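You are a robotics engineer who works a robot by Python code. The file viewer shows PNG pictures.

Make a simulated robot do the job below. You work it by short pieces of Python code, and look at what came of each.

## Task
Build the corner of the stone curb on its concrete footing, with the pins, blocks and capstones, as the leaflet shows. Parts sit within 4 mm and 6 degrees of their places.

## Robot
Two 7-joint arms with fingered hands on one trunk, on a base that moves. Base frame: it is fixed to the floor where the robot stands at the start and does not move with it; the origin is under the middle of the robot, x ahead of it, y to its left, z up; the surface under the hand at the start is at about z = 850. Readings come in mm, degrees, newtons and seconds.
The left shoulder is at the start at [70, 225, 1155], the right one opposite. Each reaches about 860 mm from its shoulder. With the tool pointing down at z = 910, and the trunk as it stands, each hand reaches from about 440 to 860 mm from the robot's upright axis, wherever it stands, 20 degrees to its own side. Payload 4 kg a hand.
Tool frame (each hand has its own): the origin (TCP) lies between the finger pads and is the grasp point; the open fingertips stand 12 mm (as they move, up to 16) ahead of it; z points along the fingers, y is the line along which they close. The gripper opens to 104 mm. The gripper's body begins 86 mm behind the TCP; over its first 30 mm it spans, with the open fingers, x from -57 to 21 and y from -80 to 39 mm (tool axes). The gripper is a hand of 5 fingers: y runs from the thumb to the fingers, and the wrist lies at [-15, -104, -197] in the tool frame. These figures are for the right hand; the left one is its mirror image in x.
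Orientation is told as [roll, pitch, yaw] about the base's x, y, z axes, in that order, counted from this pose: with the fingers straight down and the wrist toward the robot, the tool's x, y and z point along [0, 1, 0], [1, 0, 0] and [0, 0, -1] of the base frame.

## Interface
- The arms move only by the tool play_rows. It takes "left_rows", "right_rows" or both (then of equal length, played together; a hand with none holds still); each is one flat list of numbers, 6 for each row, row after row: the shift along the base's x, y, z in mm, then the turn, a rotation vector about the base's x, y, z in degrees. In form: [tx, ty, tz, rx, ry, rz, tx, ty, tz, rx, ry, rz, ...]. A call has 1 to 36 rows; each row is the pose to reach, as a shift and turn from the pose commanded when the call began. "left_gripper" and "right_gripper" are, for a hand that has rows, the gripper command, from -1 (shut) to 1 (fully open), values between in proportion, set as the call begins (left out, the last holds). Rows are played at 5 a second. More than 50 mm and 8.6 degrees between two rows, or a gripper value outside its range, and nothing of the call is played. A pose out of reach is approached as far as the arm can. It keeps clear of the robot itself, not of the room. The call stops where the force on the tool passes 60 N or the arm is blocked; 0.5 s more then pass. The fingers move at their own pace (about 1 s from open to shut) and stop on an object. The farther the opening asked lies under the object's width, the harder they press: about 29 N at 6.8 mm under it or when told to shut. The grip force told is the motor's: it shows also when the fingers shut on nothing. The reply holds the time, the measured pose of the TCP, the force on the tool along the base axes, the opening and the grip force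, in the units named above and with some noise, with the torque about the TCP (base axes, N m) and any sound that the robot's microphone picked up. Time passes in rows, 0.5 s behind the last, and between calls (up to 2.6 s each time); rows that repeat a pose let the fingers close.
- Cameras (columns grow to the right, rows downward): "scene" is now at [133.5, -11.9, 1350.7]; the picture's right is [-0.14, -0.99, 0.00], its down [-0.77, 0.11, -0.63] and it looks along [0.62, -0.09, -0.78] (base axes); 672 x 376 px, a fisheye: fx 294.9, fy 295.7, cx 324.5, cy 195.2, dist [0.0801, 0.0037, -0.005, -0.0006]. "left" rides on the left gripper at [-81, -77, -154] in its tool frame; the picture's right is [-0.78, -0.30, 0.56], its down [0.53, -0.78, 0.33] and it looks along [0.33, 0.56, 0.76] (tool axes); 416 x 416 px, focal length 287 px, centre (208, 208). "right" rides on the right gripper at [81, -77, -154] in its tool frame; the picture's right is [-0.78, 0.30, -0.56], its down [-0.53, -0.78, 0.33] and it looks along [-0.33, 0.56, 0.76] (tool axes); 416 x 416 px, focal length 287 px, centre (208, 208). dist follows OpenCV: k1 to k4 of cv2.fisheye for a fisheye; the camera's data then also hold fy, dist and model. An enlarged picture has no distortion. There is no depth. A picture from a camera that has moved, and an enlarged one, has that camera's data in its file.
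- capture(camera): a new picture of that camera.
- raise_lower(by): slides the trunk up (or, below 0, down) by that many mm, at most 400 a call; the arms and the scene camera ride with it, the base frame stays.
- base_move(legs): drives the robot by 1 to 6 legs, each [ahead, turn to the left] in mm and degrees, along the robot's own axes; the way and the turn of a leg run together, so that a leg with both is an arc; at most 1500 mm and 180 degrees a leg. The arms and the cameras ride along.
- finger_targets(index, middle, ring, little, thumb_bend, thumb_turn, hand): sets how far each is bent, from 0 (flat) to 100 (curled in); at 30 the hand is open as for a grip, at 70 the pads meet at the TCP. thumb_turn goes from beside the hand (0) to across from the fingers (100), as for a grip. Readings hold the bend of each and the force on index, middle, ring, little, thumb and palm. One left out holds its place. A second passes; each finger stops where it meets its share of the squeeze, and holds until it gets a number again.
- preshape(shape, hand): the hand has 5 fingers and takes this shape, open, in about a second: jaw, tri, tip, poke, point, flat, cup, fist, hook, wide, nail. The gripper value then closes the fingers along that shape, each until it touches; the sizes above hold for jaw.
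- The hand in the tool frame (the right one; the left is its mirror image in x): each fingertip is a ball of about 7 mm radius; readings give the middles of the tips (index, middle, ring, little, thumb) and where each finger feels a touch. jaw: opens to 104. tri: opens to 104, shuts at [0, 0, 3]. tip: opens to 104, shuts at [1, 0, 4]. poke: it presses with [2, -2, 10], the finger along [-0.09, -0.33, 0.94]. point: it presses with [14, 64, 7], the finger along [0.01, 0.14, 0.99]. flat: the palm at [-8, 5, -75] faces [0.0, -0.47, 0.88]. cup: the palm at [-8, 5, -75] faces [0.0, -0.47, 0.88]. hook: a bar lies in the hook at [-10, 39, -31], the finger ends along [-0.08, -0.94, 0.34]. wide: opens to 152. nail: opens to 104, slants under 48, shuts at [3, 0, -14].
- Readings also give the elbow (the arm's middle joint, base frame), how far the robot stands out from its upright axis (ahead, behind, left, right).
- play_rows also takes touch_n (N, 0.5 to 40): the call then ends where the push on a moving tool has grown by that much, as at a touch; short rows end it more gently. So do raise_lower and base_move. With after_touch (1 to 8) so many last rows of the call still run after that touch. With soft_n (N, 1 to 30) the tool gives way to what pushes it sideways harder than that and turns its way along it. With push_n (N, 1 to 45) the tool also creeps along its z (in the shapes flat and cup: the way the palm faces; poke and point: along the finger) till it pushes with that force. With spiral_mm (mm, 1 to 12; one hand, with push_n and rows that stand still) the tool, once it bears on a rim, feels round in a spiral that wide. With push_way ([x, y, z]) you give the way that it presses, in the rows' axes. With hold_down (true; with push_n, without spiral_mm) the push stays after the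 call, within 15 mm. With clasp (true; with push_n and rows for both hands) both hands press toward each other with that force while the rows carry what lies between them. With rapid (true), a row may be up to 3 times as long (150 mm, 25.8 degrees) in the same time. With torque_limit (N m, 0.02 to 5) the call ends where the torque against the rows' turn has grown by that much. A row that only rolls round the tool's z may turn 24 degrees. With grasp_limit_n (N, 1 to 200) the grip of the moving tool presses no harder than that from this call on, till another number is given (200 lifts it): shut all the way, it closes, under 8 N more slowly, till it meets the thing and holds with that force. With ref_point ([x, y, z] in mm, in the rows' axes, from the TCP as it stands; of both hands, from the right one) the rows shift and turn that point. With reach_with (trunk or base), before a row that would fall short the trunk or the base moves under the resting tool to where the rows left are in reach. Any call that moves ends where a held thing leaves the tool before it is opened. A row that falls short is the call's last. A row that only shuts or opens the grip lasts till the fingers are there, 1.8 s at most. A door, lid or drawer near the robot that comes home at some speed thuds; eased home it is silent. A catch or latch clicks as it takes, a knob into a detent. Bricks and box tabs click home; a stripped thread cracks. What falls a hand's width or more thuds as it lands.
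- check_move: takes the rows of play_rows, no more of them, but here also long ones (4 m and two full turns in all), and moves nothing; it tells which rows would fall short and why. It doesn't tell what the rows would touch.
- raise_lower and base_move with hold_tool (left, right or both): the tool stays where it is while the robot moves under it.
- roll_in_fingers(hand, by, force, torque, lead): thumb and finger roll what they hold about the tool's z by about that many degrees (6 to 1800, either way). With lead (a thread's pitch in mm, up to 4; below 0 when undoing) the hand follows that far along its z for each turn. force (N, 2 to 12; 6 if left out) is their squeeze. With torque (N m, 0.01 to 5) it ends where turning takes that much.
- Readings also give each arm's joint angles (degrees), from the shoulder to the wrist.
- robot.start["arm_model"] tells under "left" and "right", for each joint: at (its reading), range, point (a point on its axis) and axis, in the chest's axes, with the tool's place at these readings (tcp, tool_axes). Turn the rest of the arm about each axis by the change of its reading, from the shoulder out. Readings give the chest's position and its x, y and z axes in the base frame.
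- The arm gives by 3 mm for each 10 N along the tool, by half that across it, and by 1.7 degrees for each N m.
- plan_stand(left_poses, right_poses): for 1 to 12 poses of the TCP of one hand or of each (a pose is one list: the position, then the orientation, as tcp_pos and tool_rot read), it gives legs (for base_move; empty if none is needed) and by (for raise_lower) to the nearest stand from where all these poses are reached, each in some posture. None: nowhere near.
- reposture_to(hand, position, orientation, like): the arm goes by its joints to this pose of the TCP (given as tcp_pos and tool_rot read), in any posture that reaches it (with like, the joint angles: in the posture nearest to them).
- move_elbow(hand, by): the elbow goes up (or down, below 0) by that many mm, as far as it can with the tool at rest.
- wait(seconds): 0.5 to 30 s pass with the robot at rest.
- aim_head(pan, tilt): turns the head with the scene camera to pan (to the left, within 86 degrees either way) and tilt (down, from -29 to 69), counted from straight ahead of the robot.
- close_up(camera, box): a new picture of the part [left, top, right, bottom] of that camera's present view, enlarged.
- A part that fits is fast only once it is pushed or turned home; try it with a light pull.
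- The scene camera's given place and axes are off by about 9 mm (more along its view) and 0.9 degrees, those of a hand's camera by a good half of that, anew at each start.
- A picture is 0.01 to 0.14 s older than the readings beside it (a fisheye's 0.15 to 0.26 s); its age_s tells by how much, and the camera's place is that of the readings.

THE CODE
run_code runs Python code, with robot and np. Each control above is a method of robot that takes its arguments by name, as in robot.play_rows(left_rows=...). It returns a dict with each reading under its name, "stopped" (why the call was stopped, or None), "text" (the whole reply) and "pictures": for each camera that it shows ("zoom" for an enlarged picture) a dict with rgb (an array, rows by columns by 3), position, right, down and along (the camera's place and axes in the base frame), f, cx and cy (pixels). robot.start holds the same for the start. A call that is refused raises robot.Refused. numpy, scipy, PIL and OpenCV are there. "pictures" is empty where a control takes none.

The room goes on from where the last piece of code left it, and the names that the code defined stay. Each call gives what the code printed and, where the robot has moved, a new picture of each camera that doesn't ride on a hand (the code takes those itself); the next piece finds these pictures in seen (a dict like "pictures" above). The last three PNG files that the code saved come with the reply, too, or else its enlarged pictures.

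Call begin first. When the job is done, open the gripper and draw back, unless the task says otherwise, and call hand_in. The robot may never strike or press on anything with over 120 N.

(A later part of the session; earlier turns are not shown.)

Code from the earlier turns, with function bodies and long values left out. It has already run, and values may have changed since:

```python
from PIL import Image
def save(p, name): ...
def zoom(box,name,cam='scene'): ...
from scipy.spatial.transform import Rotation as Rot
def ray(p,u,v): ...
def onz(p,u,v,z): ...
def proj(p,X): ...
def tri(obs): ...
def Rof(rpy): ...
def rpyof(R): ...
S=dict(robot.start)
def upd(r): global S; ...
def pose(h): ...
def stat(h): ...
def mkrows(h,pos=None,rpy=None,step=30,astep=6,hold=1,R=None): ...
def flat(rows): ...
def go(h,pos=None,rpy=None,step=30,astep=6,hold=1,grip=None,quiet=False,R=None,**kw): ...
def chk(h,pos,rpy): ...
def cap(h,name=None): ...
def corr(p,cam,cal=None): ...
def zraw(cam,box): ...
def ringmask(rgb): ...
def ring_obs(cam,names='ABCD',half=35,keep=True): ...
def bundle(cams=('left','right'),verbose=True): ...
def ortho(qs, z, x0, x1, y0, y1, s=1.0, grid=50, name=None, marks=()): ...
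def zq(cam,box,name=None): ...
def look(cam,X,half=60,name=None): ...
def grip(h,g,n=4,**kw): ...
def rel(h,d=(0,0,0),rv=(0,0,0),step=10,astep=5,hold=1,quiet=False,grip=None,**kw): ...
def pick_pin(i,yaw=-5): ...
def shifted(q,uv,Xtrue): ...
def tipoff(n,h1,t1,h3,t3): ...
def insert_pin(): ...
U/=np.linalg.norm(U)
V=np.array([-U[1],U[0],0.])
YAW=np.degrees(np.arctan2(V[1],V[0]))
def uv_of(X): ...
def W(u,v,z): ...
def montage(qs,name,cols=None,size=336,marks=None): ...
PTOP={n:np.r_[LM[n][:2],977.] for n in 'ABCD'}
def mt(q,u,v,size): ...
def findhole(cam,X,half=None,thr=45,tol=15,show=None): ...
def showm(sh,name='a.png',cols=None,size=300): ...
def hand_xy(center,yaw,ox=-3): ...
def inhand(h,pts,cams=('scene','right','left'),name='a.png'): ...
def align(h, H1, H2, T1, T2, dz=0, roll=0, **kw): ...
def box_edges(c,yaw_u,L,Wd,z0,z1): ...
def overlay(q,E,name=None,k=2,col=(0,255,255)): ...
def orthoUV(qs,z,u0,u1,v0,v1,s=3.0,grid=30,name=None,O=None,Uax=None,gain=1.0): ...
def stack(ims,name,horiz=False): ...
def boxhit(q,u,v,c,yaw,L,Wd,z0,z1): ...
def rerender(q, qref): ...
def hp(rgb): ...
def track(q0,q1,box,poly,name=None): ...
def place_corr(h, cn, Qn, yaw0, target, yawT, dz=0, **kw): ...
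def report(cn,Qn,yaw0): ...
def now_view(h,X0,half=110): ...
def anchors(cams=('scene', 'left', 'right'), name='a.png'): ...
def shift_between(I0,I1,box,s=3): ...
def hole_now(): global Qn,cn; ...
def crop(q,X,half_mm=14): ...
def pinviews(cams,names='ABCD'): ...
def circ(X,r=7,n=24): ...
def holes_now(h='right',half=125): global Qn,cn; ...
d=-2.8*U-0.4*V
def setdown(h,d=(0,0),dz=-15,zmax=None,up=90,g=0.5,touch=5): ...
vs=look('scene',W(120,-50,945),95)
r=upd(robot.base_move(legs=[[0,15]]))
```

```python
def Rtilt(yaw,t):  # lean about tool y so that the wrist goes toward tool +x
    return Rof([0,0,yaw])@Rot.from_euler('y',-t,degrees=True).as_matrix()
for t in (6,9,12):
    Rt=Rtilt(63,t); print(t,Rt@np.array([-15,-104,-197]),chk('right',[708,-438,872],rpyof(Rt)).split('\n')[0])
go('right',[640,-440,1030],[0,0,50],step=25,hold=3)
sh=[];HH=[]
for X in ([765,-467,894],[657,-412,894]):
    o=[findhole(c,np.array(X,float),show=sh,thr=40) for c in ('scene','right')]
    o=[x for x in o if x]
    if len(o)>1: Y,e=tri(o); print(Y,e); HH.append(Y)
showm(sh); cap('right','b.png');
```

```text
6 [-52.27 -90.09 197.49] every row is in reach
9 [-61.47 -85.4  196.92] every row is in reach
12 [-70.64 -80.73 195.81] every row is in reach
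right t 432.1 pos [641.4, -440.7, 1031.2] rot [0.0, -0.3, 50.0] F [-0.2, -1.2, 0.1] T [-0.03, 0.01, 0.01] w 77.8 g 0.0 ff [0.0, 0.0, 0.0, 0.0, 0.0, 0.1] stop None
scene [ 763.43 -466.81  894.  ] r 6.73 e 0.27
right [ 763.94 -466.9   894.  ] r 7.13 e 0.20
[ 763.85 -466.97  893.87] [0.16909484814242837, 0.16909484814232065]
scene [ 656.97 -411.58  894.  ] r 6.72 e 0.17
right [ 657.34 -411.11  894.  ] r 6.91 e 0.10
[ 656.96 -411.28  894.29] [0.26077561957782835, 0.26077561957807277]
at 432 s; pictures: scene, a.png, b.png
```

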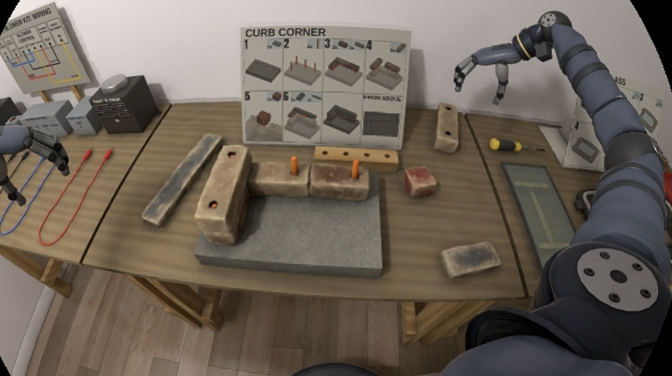

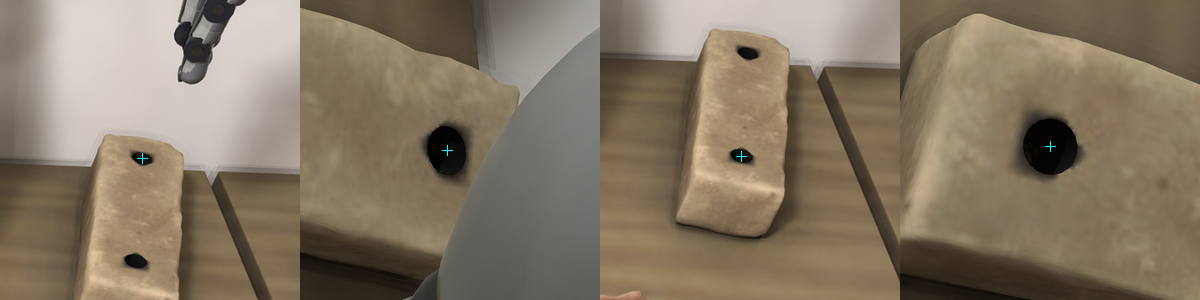

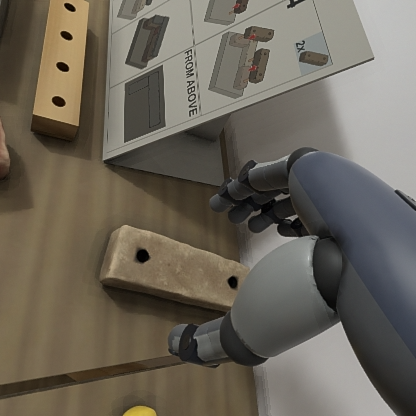

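```python
cL=(HH[0]+HH[1])[:2]/2; d=HH[0]-HH[1]; yL=np.degrees(np.arctan2(d[1],d[0]))+90; print(cL,yL)
xy=hand_xy(cL,yL,-3); Rt=Rtilt(yL,7)
go('right',[*xy,960],R=Rt,hold=1,grip=0.55,step=15)
go('right',[*xy,915],R=Rt,hold=2,step=10)
r=go('right',[*xy,872],R=Rt,hold=2,step=4,touch_n=3)
assert not r['stopped']
Pc,Rc=pose('right'); X0=Pc+Rc@np.array([45,0,-15])
ref=look('right',X0,125)
bx=(cL,yL+90,178,58,849,894); c0=np.r_[cL,871.5]
overlay(ref,box_edges(*bx),'b.png',2)
r=grip('right',-1,n=6); stat('right'); print(S['right_fingertips'],S['right_touch'])
rel('right',(0,0,30),step=5,hold=3)
print(S['right_mean force'],S['right_fingertips'],S['right_touch'])
```

```text
[ 710.4  -439.13] 62.47829160978982
right t 434.1 pos [706.2, -438.7, 961.1] rot [-6.6, 0.3, 62.5] F [-0.5, -0.5, -0.6] T [-0.01, 0.02, 0.03] w 80.2 g 0.0 ff [0.0, 0.0, 0.1, 0.1, 0.0, 0.1] stop None
right t 435.6 pos [707.1, -437.8, 913.5] rot [-7.1, 0.1, 62.4] F [0.4, 0.0, 0.0] T [-0.04, -0.02, 0.02] w 80.2 g 0.0 ff [0.0, 0.0, 0.0, 0.0, 0.0, 0.0] stop None
right t 438.4 pos [709.0, -437.9, 872.1] rot [-7.1, 0.2, 62.4] F [-0.1, -0.2, 0.6] T [-0.01, 0.01, -0.03] w 80.2 g 0.1 ff [0.0, 0.1, 0.1, 0.1, 0.1, 0.0] stop None
right t 441.3 pos [708.8, -438.0, 872.2] rot [-7.2, 0.4, 62.4] F [0.6, -2.6, 0.6] T [-0.12, 0.07, 0.02] w 46.5 g 28.8 ff [15.3, 7.8, 3.2, 0.1, 29.1, 0.1] stop None
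[[6.1, 32.1, 3.3], [-11.2, 32.8, 3.9], [-28.5, 33.3, 0.1], [-42.2, 40.1, -10.7], [-0.1, -34.5, 4.0]] [[5.5, 28.2, 3.4], [-10.2, 28.4, 3.6], [-27.8, 27.8, 0.1], None, [-0.1, -29.6, 3.6]]
right t 444.0 pos [709.7, -436.1, 901.8] rot [-7.0, 0.0, 62.4] F [0.0, 0.0, -10.2] T [0.01, 0.03, -0.01] w 45.5 g 28.9 ff [16.0, 8.1, 3.7, 0.1, 28.0, 0.0] stop None
[-0.22, 0.17, -10.28] [[6.1, 32.1, 3.3], [-11.2, 32.8, 3.9], [-25.9, 31.8, 0.9], [-42.2, 40.1, -10.7], [1.8, -34.6, 2.8]] [[6.5, 28.3, 3.6], [-11.6, 28.2, 4.1], [-27.3, 27.8, 1.0], None, [1.1, -29.9, 2.5]]
at 444 s; pictures: scene, b.png
```

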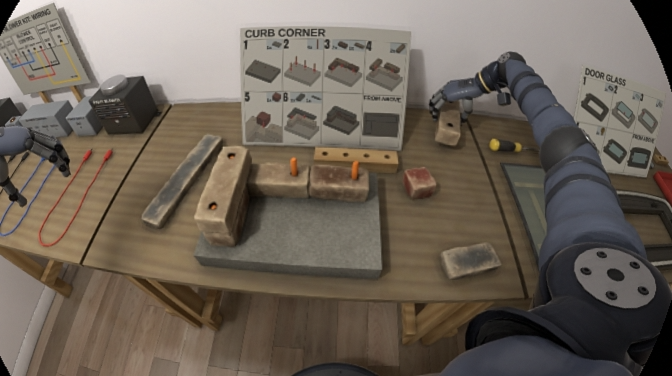

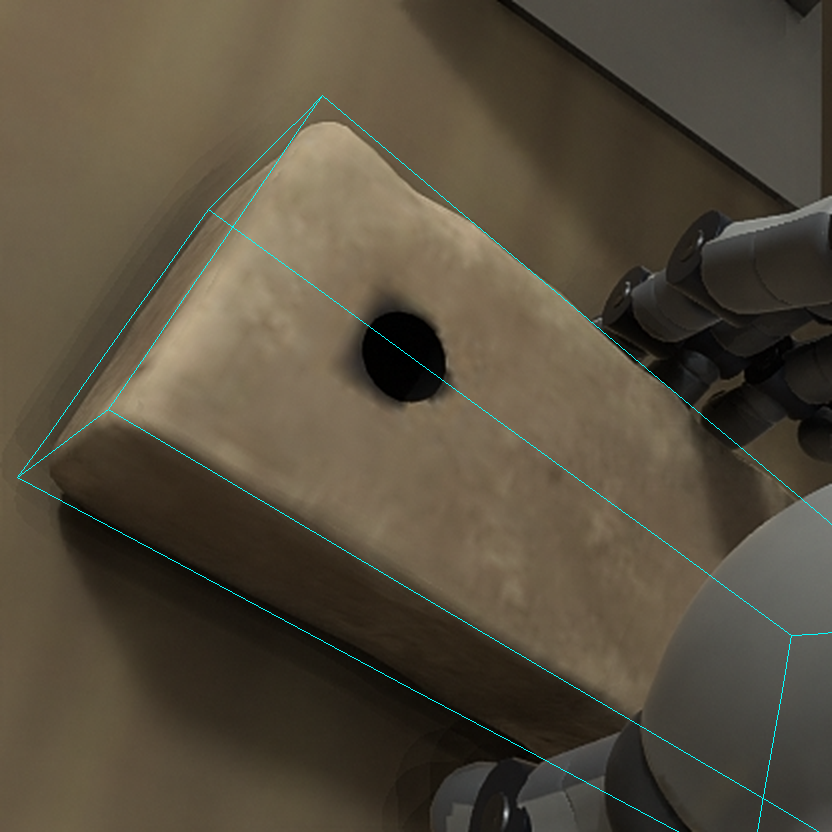

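```python
go('right',[660,-425,980],R=Rtilt(yL,7),step=15,hold=0)
go('right',[500,-330,1040],R=Rtilt(yL-15,7),step=20,hold=0)
tgt=(PTOP['B']+PTOP['C'])/2; xy=hand_xy(tgt,YAW,-3)
print(chk('right',[*xy,1040],rpyof(Rtilt(YAW,7))).split('\n')[0])
go('right',[*xy,1040],R=Rtilt(YAW,7),step=20,astep=4,hold=1)
go('right',[*xy,1018],R=Rtilt(YAW,7),step=10,hold=2)
print(chk('left',[470,200,1100],[0,0,-65]).split('\n')[0])
go('left',[470,200,1100],[0,0,-65],step=25,hold=3)
poly=[(160,68),(290,170),(350,230),(340,280),(305,350),(260,365),(35,235),(60,190)]
cn,Qn=track(ref,now_view('right',X0,125),bx,poly,'b.png'); report(cn,Qn,yL)
Ht=[cn+Qn@(h-c0) for h in HH]; print([uv_of(h) for h in Ht],[h[2] for h in Ht])
P,R=pose('right')
hs=inhand('right',[R.T@(h-P) for h in Ht])
```

```text
right t 445.9 pos [660.4, -423.6, 980.7] rot [-7.0, 0.0, 62.5] F [0.6, 0.2, -10.4] T [0.02, 0.03, 0.01] w 45.5 g 28.9 ff [15.6, 8.3, 4.2, 0.0, 28.1, 0.1] stop None
right t 448.4 pos [498.6, -331.5, 1042.4] rot [-7.1, 0.0, 47.8] F [-0.5, -0.2, -9.6] T [0.03, 0.04, -0.03] w 45.3 g 29.1 ff [15.6, 8.3, 4.1, 0.0, 28.1, 0.0] stop None
every row is in reach
right t 452.9 pos [526.2, -56.1, 1036.1] rot [-7.4, 0.2, -14.0] F [0.4, 0.1, -10.1] T [0.04, -0.03, 0.0] w 44.3 g 29.1 ff [15.9, 7.9, 3.5, 0.0, 27.2, 0.0] stop None
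right t 454.4 pos [525.6, -56.8, 1019.7] rot [-6.9, -0.2, -14.0] F [0.2, -0.1, -10.9] T [0.03, -0.05, -0.04] w 44.2 g 29.2 ff [15.1, 8.0, 4.2, 0.0, 27.4, 0.0] stop None
every row is in reach
left t 457.1 pos [469.6, 199.5, 1099.6] rot [0.1, -0.1, -64.8] F [0.4, 0.2, 0.5] T [0.0, -0.01, -0.04] w 78.4 g 0.0 ff [0.1, 0.0, 0.1, 0.0, 0.0, 0.0] stop None
n 75 med 0.22587582054386246 slip [ 0.14  0.53 -1.5   1.83 -0.56 -0.32]
centre uv [180.14  -2.56] z 1016.9 lean U 2.1 V -0.5 yaw-wall -0.4
[array([241.19,  -3.17]), array([120.77,  -2.35])] [np.float64(1037.03000683904), np.float64(1041.9470290655056)]
scene [ 508.36 -117.78 1037.03] r 7.67 e 0.35
right no hole
left [ 507.34 -119.16 1037.03] r 7.21 e 0.73
  -> [ 506.59 -117.17 1038.41] [0.2 0.2] tool [-65.22  -3.51 -11.07] uv [244.58  -4.15]
scene [ 536.8    -0.96 1041.95] r 6.84 e 0.13
right [ 538.14    1.59 1041.95] r 6.97 e 0.07
left [ 536.47   -0.86 1041.95] r 6.83 e 0.12
  -> [ 537.77   -0.44 1041.17] [0.5 1.8 1.3] tool [ 54.38  -1.48 -28.31] uv [123.79  -1.74]
at 457 s; pictures: scene, b.png, a.png
```

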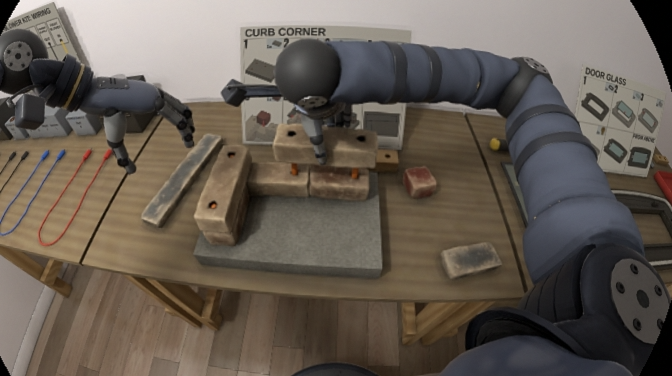

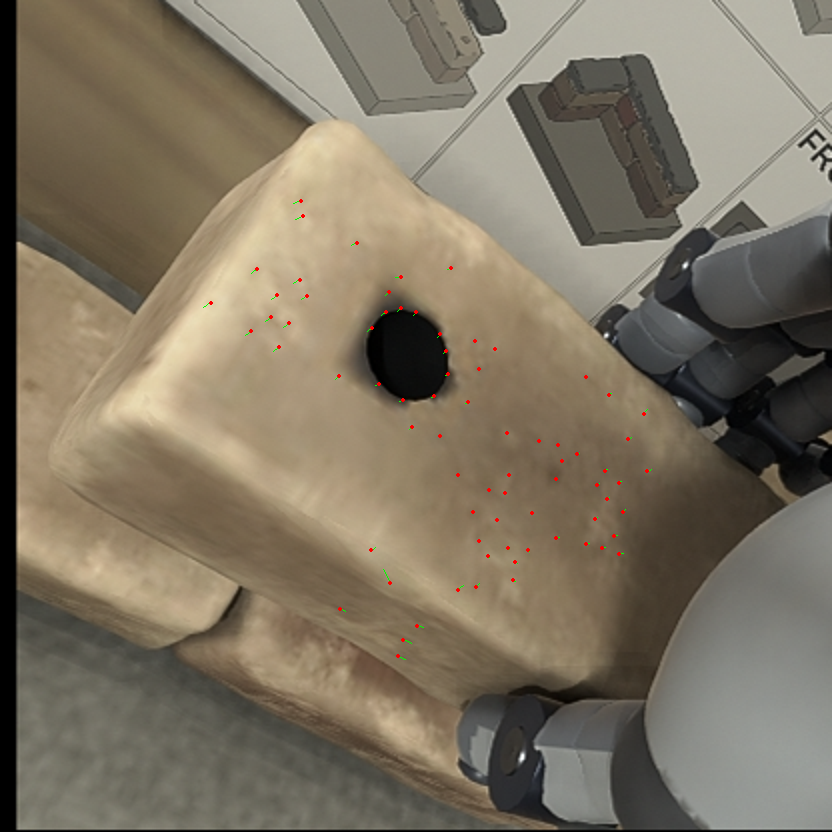

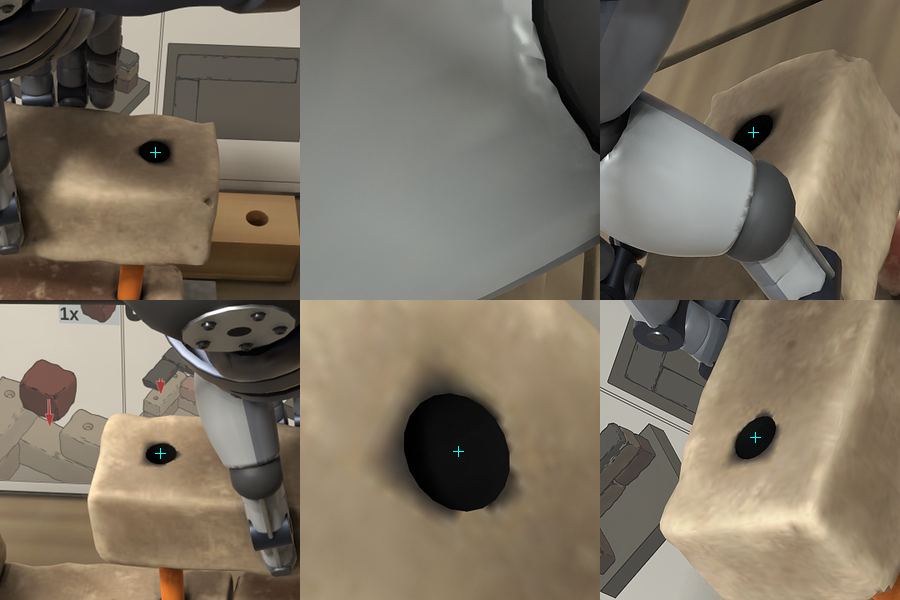

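```python
H1=W(123.3,-1.9,1041.4);H2=W(243.6,-3.2,1037.7)
align('right',H1,H2,PTOP['B'],PTOP['C'],dz=-6,roll=0)
upd(robot.wait(seconds=1)); stat('right')
cn,Qn=track(ref,now_view('right',X0,125),bx,poly); report(cn,Qn,yL)
Ht=[cn+Qn@(h-c0) for h in HH]; print([uv_of(h) for h in Ht],[h[2] for h in Ht])
P,R=pose('right')
hs=inhand('right',[R.T@(h-P) for h in Ht])
print('pins',uv_of(PTOP['B']),uv_of(PTOP['C']))
vs=look('scene',W(180,0,1000),60); vl=look('left',W(150,0,1000),70)
E=box_edges(W(183.4,-0.6,0),YAW+90-1,178,58,1033.5-45,1033.5)
for n in 'BC': E+=circ(np.r_[PTOP[n][:2],965],6)
stack([overlay(vs,E,None,1),overlay(vl,E,None,672/416)],'b.png',True)
```

```text
shift [ 1.79 -1.03 -6.06] turn [-1.7   0.45 -0.4 ]
right t 458.2 pos [526.9, -56.9, 1013.1] rot [-8.3, -0.1, -14.0] F [0.8, 0.0, -9.4] T [0.0, -0.04, 0.04] w 44.5 g 29.1 ff [15.5, 8.5, 3.5, 0.0, 27.4, 0.1] stop None
right t 459.2 pos [526.8, -56.9, 1013.3] rot [-8.3, -0.2, -14.0] F [0.6, 0.1, -10.6] T [0.02, -0.02, 0.0] w 44.5 g 28.9 ff [16.0, 8.2, 3.2, 0.0, 27.6, 0.1] stop None
n 78 med 0.2264851009985449 slip [ 0.32  0.85 -1.57  2.65 -0.72 -0.49]
centre uv [181.45  -0.27] z 1011.4 lean U 1.5 V -0.5 yaw-wall -0.5
[array([242.27,  -0.96]), array([121.8 ,   0.04])] [np.float64(1032.1691480586128), np.float64(1035.704907026465)]
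scene [ 509.51 -118.   1032.17] r 7.66 e 0.35
right no hole
left [ 509.   -118.37 1032.17] r 7.44 e 0.31
  -> [ 508.8  -117.75 1032.67] [0.1 0.1] tool [-65.53  -2.68 -10.02] uv [244.62  -1.87]
scene [ 538.41   -1.34 1035.7 ] r 6.85 e 0.14
right [ 540.26    0.02 1035.7 ] r 7.09 e 0.12
left [ 538.19   -0.92 1035.7 ] r 6.85 e 0.12
  -> [ 539.83   -1.28 1034.69] [0.2 1.2 1.1] tool [ 53.43  -0.74 -29.41] uv [124.11   0.46]
pins [124.31   0.48] [242.47  -1.62]
at 459 s; pictures: scene, a.png, b.png
```

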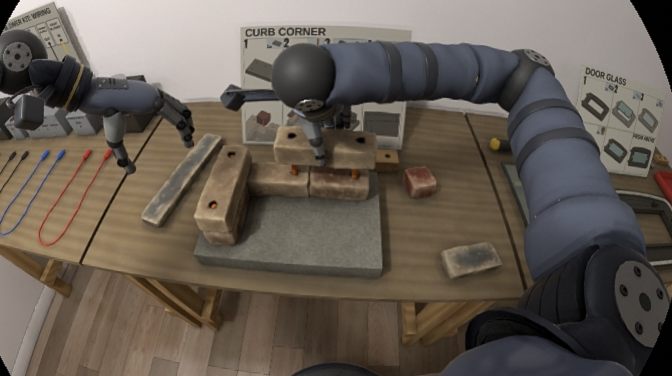

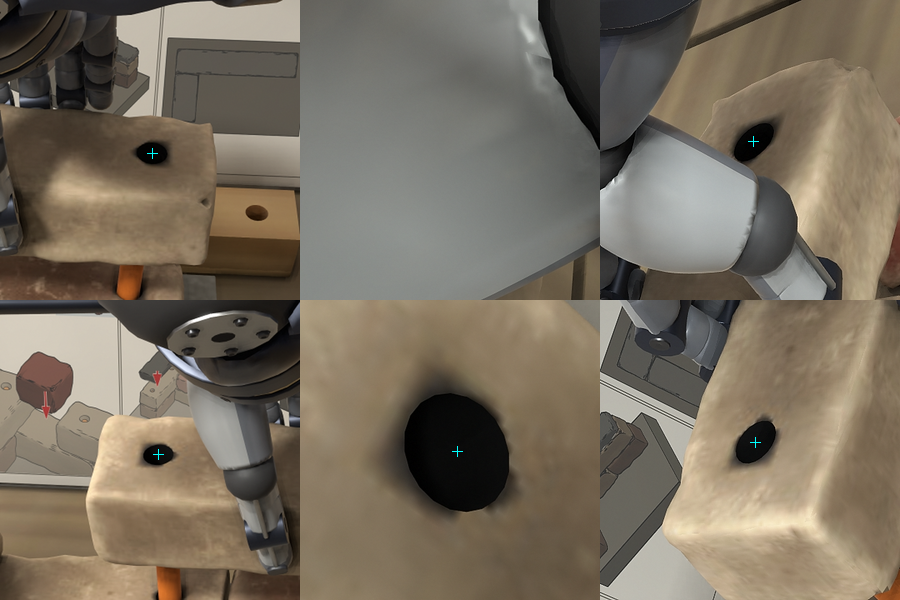

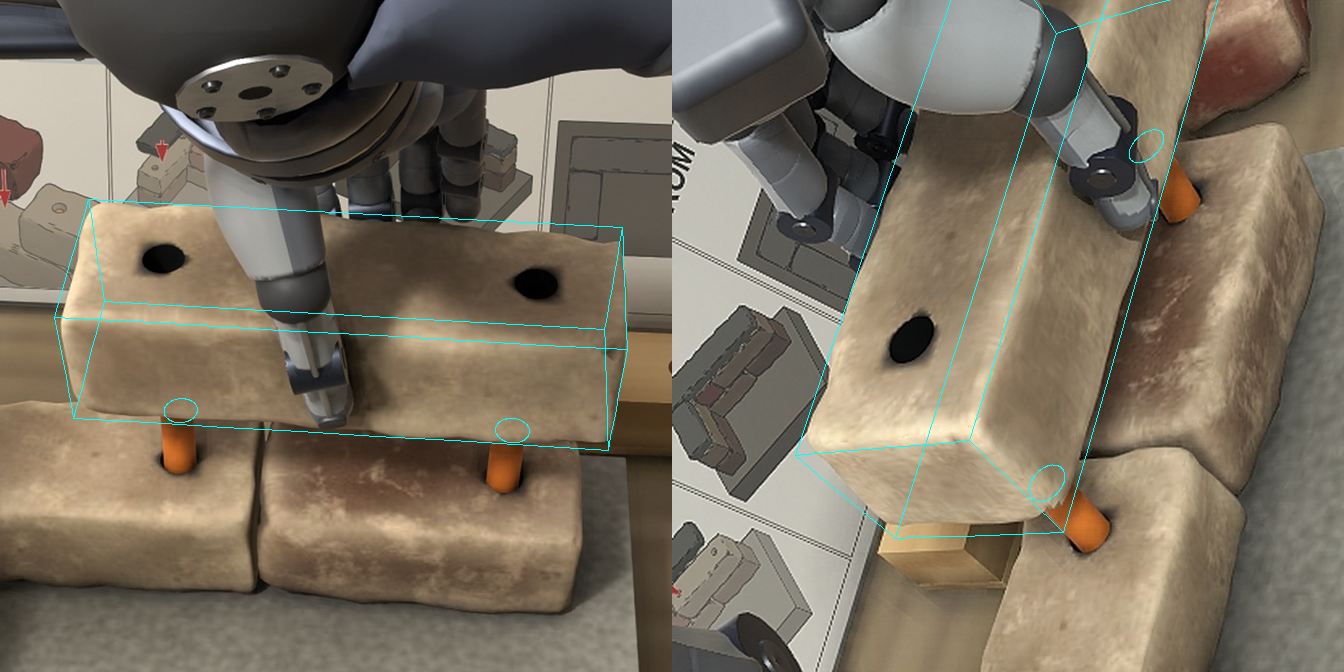

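```python
offs=[Qn.T@(W(124.1,0.4,1034.9)-cn),Qn.T@(W(244.4,-1.7,1032.4)-cn)]
def holes_now(h='right',half=125,y0=None):
    global cn,Qn
    cn,Qn=track(ref,now_view(h,X0,half),bx,poly); report(cn,Qn,yL if y0 is None else y0); Hs=[cn+Qn@o for o in offs]; print('holes',[uv_of(x) for x in Hs],[round(x[2],1) for x in Hs]); return Hs
d=-0.5*U
rel('right',(d[0],d[1],-3),rv=-1.1*V,hold=1)
Hs=holes_now()
r=rel('right',(0,0,-22),step=2,hold=2,touch_n=5)
Hs=holes_now()
```

```text
right t 460.2 pos [527.8, -54.9, 1011.2] rot [-9.6, -0.2, -14.3] F [0.7, -0.7, -10.0] T [0.01, -0.03, 0.02] w 44.5 g 29.6 ff [16.1, 8.3, 3.1, 0.0, 27.7, 0.0] stop None
n 77 med 0.25129323705618845 slip [ 0.33  0.74 -1.78  2.61 -0.69 -0.79]
centre uv [179.53  -0.64] z 1007.4 lean U 0.2 V -0.3 yaw-wall -1.1
holes [array([121.7 ,   0.78]), array([242.  ,  -2.68])] [np.float64(1029.7), np.float64(1029.8)]
right t 463.0 pos [527.3, -55.7, 987.8] rot [-9.5, -0.2, -14.3] F [0.6, -0.5, -9.7] T [0.05, 0.01, 0.0] w 44.5 g 29.1 ff [15.8, 8.4, 3.8, 0.0, 28.1, 0.0] stop None
n 79 med 0.21829137368499119 slip [ 0.35  0.6  -1.85  2.07 -0.72 -0.78]
centre uv [180.8   -0.27] z 983.8 lean U -0.2 V -0.4 yaw-wall -1.1
holes [array([122.81,   1.12]), array([243.1 ,  -2.38])] [np.float64(1005.6), np.float64(1006.6)]
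at 463 s; pictures: scene, 910_zoom.png, 913_zoom.png
```

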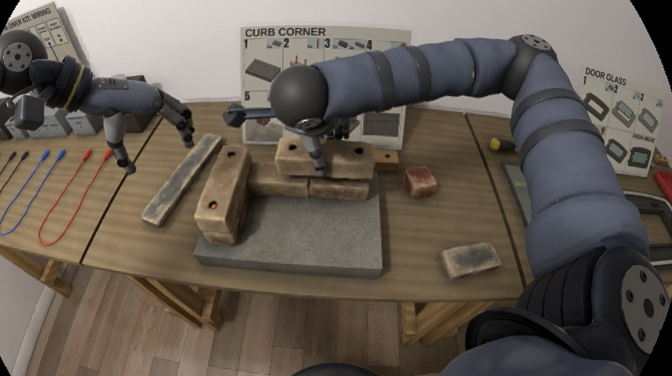

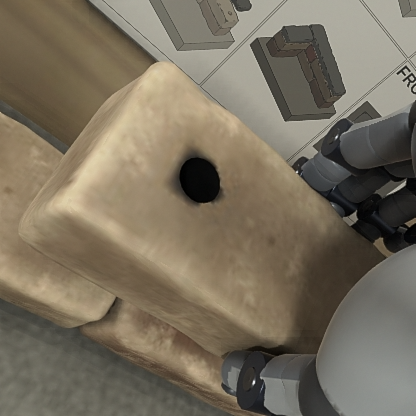

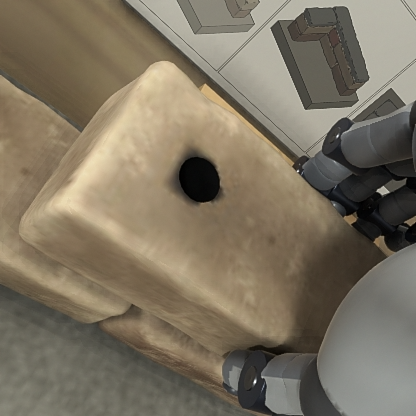

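```python
d=-1.6*U+0.6*V
r=rel('right',(d[0],d[1],-14),rv=(0,0,1.4),step=2,hold=3,touch_n=8)
print(S.get('right_mean force'))
Hs=holes_now()
m=(Hs[0]+Hs[1])/2; d=W(181.2,0,0)-m; d=np.clip(d,-1.5,1.5); print(d[:2])
setdown('right',d,dz=-16,zmax=968)
go('right',[470,-330,1050],[0,0,20],step=30,hold=3)
vs=look('scene',W(120,-50,945),95); orthoUV(vs,983.3,-60,300,-170,60,s=3,name='a.png');
vl=look('left',W(60,0,983),90); orthoUV(vl,983.3,-60,300,-170,60,s=3,name='b.png');
cap('right','c.png');
```

```text
right t 465.4 pos [528.0, -53.6, 973.3] rot [-9.4, -0.4, -12.6] F [0.3, -0.8, -9.8] T [0.02, 0.0, -0.02] w 44.5 g 28.3 ff [15.8, 8.5, 3.8, 0.0, 28.2, 0.1] stop None
[-0.2, -0.12, -9.75]
n 71 med 0.23914631764114347 slip [ 0.38  0.67 -1.72  2.08 -0.8  -0.71]
centre uv [178.89   0.55] z 971.0 lean U -0.1 V -0.9 yaw-wall 0.5
holes [array([120.89,   0.07]), array([241.23,   0.04])] [np.float64(992.9), np.float64(993.8)]
[-0.09 -0.12]
right t 467.9 pos [526.8, -55.2, 963.7] rot [-9.5, -0.4, -12.7] F [0.4, 0.4, -9.4] T [0.05, 0.0, -0.02] w 44.5 g 29.1 ff [16.0, 8.3, 3.7, 0.0, 28.3, 0.1] stop stopped in row 10 (right hand): the force on the tool changed by as much as was asked; the commanded pose now lies on the row's line, as far along as the tool got
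right t 469.0 pos [526.9, -54.7, 963.3] rot [-9.5, -0.3, -12.7] F [1.4, 0.1, -5.0] T [0.06, 0.11, -0.02] w 44.6 g 28.9 ff [16.1, 8.7, 4.3, 0.1, 28.3, 0.0] stop None
[0.89, -0.44, -5.62]
right t 471.8 pos [527.6, -53.7, 963.2] rot [-9.5, -0.3, -12.7] F [0.2, 0.2, -0.2] T [0.01, 0.0, -0.01] w 78.8 g 0.0 ff [0.0, 0.0, 0.0, 0.0, 0.0, 0.1] stop None
right t 474.0 pos [527.3, -54.3, 1052.0] rot [-9.5, -0.3, -12.7] F [0.0, -0.5, -0.4] T [0.02, -0.02, 0.04] w 78.8 g 0.1 ff [0.1, 0.0, 0.0, 0.0, 0.0, 0.1] stop None
right t 476.9 pos [471.3, -330.4, 1048.0] rot [0.0, 0.1, 20.0] F [-0.8, -0.6, -0.4] T [0.02, -0.02, -0.01] w 78.8 g 0.1 ff [0.0, 0.0, 0.1, 0.0, 0.0, 0.0] stop None
at 477 s; pictures: scene, a.png, b.png, c.png
```

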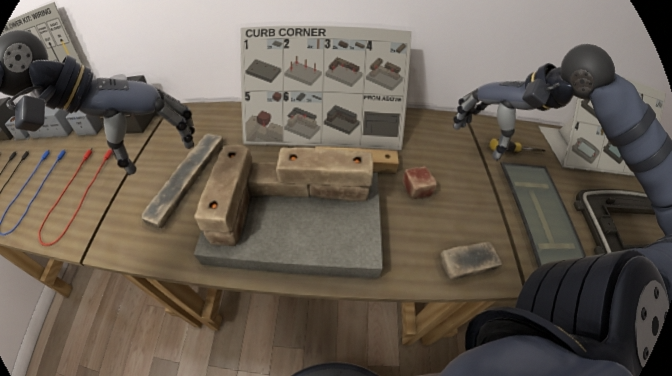

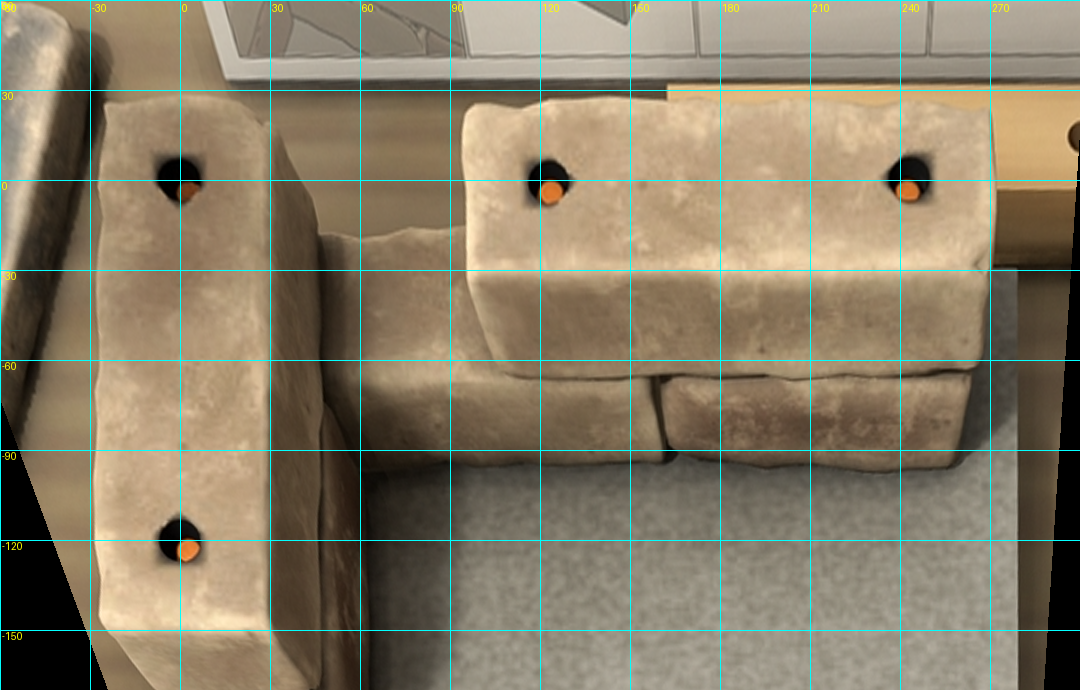

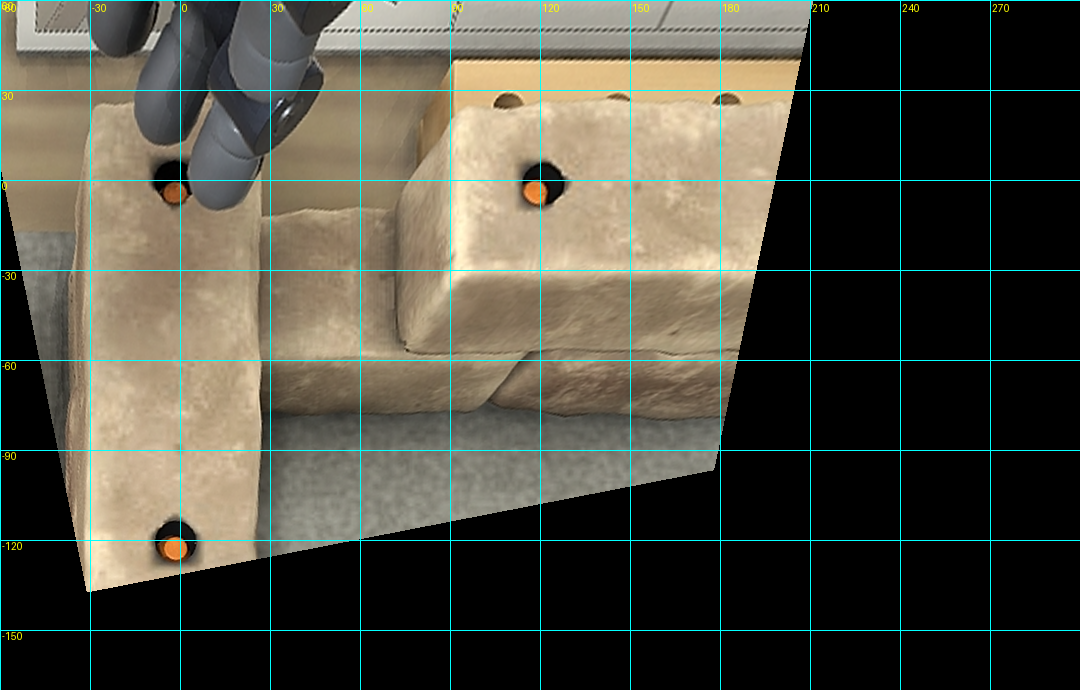

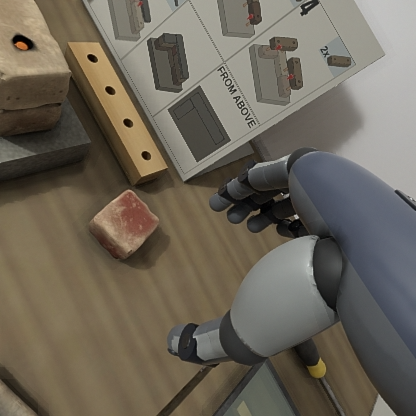

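```python
go('left',[440,400,1090],[0,0,-50],step=25,hold=0)
r=upd(robot.base_move(legs=[[0,-15]])); print(r['stopped'],r['robot x, y, heading'])
upd(robot.aim_head(pan=-10,tilt=51))
go('right',[520,-300,985],[0,0,5],step=25,hold=3)
vr=look('right',[522,-268,885],60,'b.png'); vs=look('scene',[522,-268,885],25)
ims=[Image.fromarray(ortho(q,894,455,575,-325,-205,s=5,grid=20)) for q in (vr,vs)]
stack(ims,'a.png',True)
zq('scene',[243,85,293,135],'c.png');
```

```text
left t 479.8 pos [441.7, 401.8, 1089.4] rot [0.3, -0.1, -49.9] F [-0.6, 0.7, -0.4] T [-0.01, 0.03, -0.02] w 78.4 g 0.1 ff [0.0, 0.0, 0.0, 0.0, 0.0, 0.1] stop None
None [-0.4, -1.7, -0.2]
right t 485.0 pos [521.6, -299.8, 984.9] rot [0.0, 0.1, 4.9] F [0.1, 0.4, 0.1] T [-0.03, -0.02, 0.0] w 78.8 g 0.1 ff [0.1, 0.0, 0.1, 0.1, 0.1, 0.0] stop None
at 485 s; pictures: scene, b.png, a.png, c.png
```

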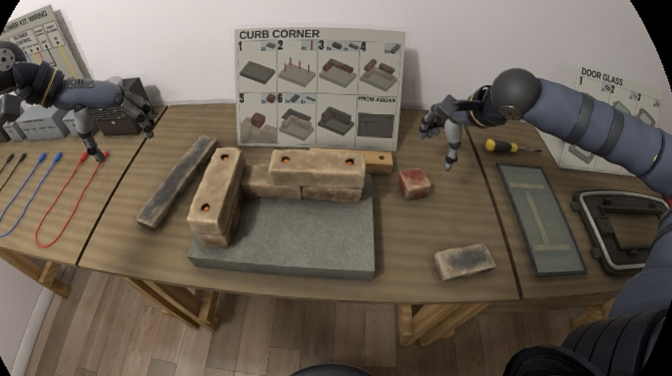

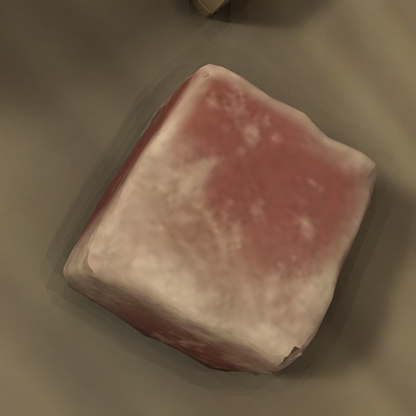

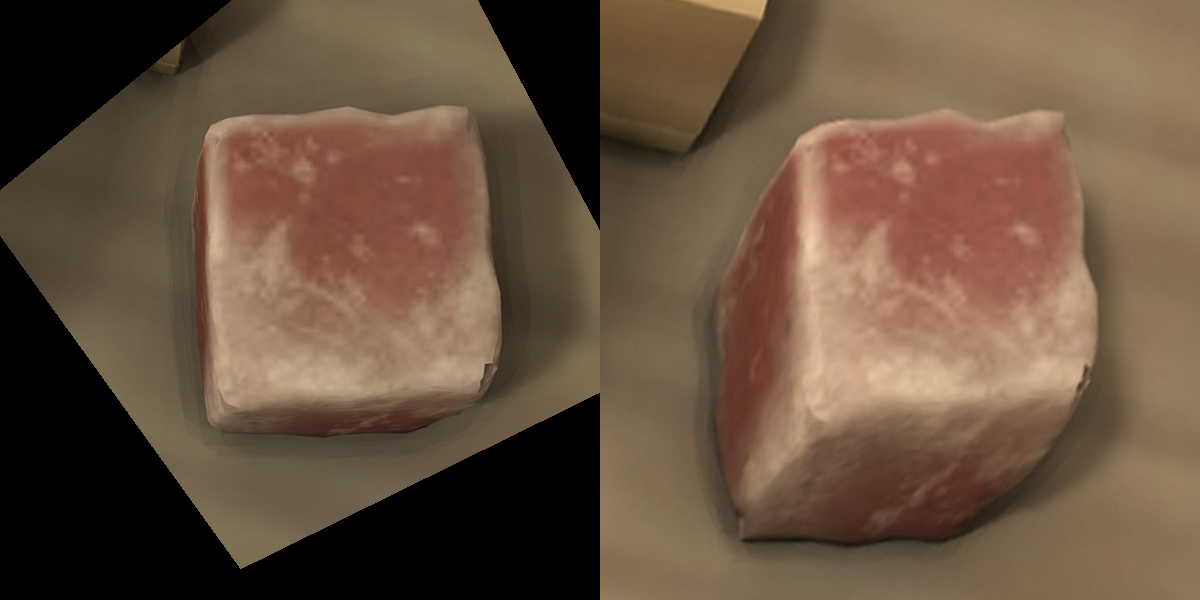

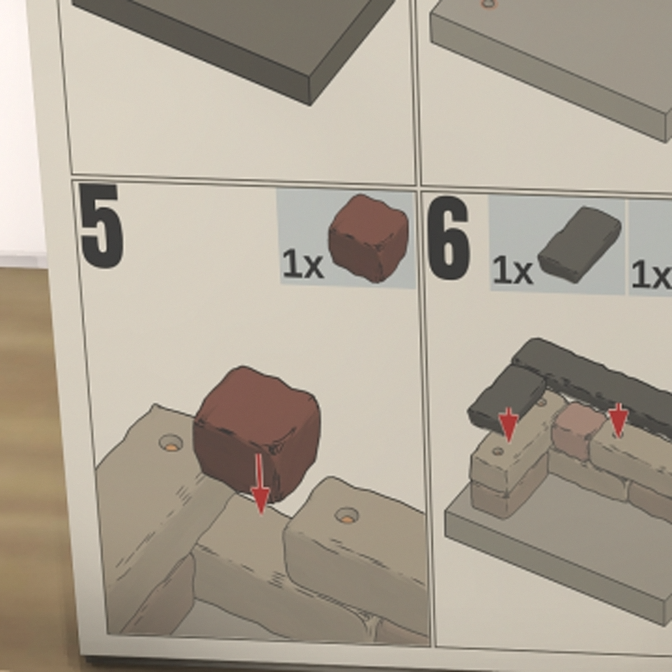

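```python
upd(robot.preshape(shape='tri',hand='right'))
cL=np.array([523.0,-274.8]); yL=3.5
go('right',[*cL,920],[0,0,yL],hold=2,grip=0.55,step=12)
r=go('right',[*cL,877],[0,0,yL],hold=2,step=4,touch_n=3)
assert not r['stopped']
Pc,Rc=pose('right'); X0=Pc+Rc@np.array([8,0,-10])
ref=look('right',X0,85)
bx=(cL,yL+90,58,58,849,894); c0=np.r_[cL,871.5]
overlay(ref,box_edges(*bx),'b.png',2)
r=grip('right',-1,n=6); stat('right'); print(S['right_fingertips'],S['right_touch'])
rel('right',(0,0,30),step=5,hold=3)
print(S['right_mean force'],S['right_fingertips'],S['right_touch'])
save(now_view('right',X0,85),'a.png')
```

```text
right t 487.8 pos [522.4, -275.1, 919.6] rot [-0.2, -0.3, 3.3] F [0.3, -1.0, -1.0] T [0.03, -0.02, 0.03] w 80.5 g 0.1 ff [0.0, 0.0, 0.0, 0.1, 0.0, 0.1] stop None
right t 490.6 pos [522.4, -275.6, 877.3] rot [0.4, 0.2, 3.3] F [-0.2, 0.5, 0.1] T [-0.02, 0.04, 0.01] w 80.5 g 0.0 ff [0.0, 0.1, 0.1, 0.0, 0.0, 0.1] stop None
right t 493.2 pos [522.7, -276.0, 877.5] rot [0.4, 0.3, 3.9] F [0.7, -0.5, 0.1] T [-0.01, 0.09, -0.04] w 46.9 g 29.6 ff [14.1, 14.8, 0.0, 0.0, 28.7, 0.0] stop None
[[8.9, 35.8, 3.3], [-7.4, 34.8, 3.9], [-24.7, -5.6, -63.9], [-37.7, -5.8, -68.8], [1.2, -31.8, 4.1]] [[8.8, 30.7, 3.7], [-7.9, 30.7, 4.1], None, None, [0.9, -28.2, 3.1]]
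right t 495.1 pos [524.9, -275.2, 907.3] rot [0.4, 0.2, 3.9] F [0.2, -0.3, -3.6] T [0.01, -0.02, 0.02] w 46.7 g 29.6 ff [13.7, 14.6, 0.0, 0.0, 28.3, 0.0] stop None
[0.04, -0.38, -3.46] [[8.9, 35.8, 3.3], [-7.4, 34.8, 3.9], [-24.7, -4.7, -65.5], [-37.4, -5.1, -71.2], [1.2, -31.8, 4.1]] [[8.8, 31.4, 3.9], [-7.8, 31.4, 4.5], None, None, [1.2, -28.5, 2.9]]
at 495 s; pictures: scene, b.png, a.png
```

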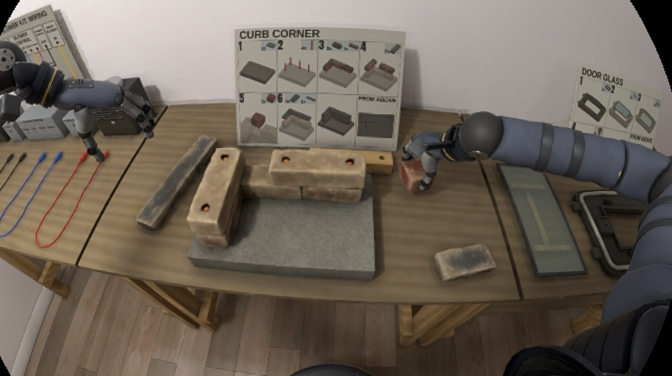

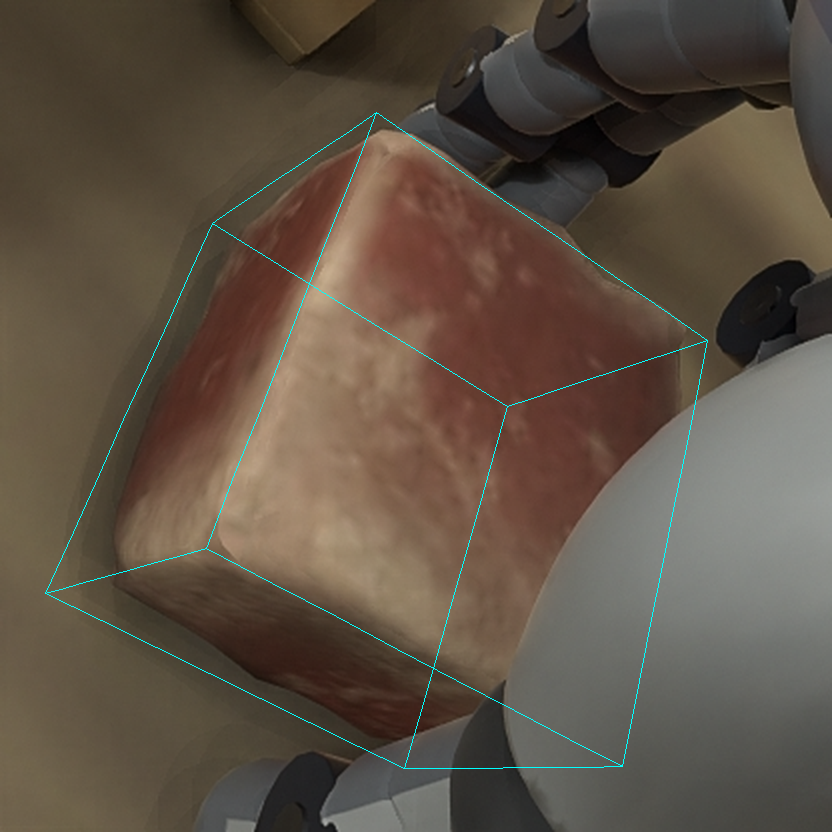

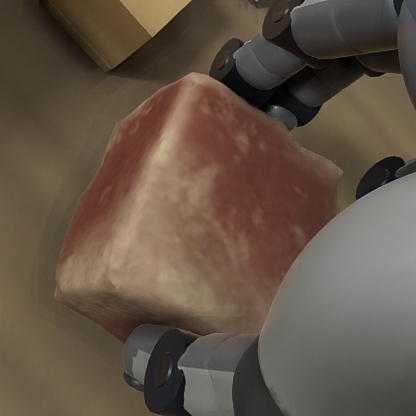

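```python
rel('right',(0,0,135),step=18,hold=0)
xy=W(60.5,-1.2,0)[:2]
go('right',[*xy,1042],[0,0,YAW],step=22,hold=0)
go('right',[*xy,1020],[0,0,YAW],step=8,hold=3)
go('left',[470,290,1090],[0,0,-70],step=25,hold=3)
poly=[(190,78),(330,175),(325,200),(275,250),(245,325),(190,315),(70,270),(110,140)]
cn,Qn=track(ref,now_view('right',X0,85),bx,poly,'c.png'); report(cn,Qn,yL)
P,R=pose('right'); print(R.T@(cn-P),S['right_touch'])
E=[(cn+Qn@(a-c0),cn+Qn@(b-c0)) for a,b in box_edges(*bx)]
E+=box_edges(W(-1,-60,0),YAW,178,58,938.5,983.3)+box_edges(W(181.8,0,0),YAW+90,178,58,938.5,983.3)
vs=look('scene',W(60,0,990),45); vr=look('right',W(45,0,1000),130); vl=look('left',W(60,0,990),60)
overlay(vs,E,'a.png',None)
stack([overlay(vr,E,None,1.6),overlay(vl,E,None,1.6)],'b.png',True)
```

```text
right t 497.2 pos [522.9, -273.9, 1042.4] rot [0.4, 0.3, 3.9] F [0.0, 0.3, -3.3] T [0.01, 0.04, 0.02] w 46.5 g 29.5 ff [14.3, 14.4, 0.1, 0.1, 28.7, 0.1] stop None
right t 501.0 pos [552.9, 59.2, 1042.4] rot [-0.2, -0.2, -13.8] F [-0.1, 1.2, -2.9] T [0.01, 0.0, 0.01] w 45.5 g 29.0 ff [13.6, 14.8, 0.0, 0.0, 28.4, 0.0] stop None
right t 502.5 pos [554.2, 63.2, 1020.6] rot [0.1, -0.2, -13.8] F [-1.0, 0.1, -4.5] T [0.01, 0.03, 0.03] w 45.5 g 29.3 ff [14.0, 14.3, 0.0, 0.0, 28.4, 0.0] stop None
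left t 503.8 pos [470.3, 291.9, 1088.4] rot [-0.1, 0.0, -70.1] F [-0.1, 0.2, -0.1] T [-0.01, -0.03, -0.04] w 78.4 g 0.0 ff [0.0, 0.1, 0.1, 0.0, 0.1, 0.0] stop None
n 121 med 0.1535699725239823 slip [-0.78  0.45 -0.69  0.74 -0.34 -0.1 ]
centre uv [57.93 -2.05] z 1013.4 lean U 0.6 V -0.5 yaw-wall 0.1
[ 0.27 -1.33  6.91] [[9.5, 30.4, 4.2], [-8.9, 30.5, 4.3], None, None, [-0.8, -27.1, 3.2]]
at 504 s; pictures: scene, c.png, a.png, b.png
```

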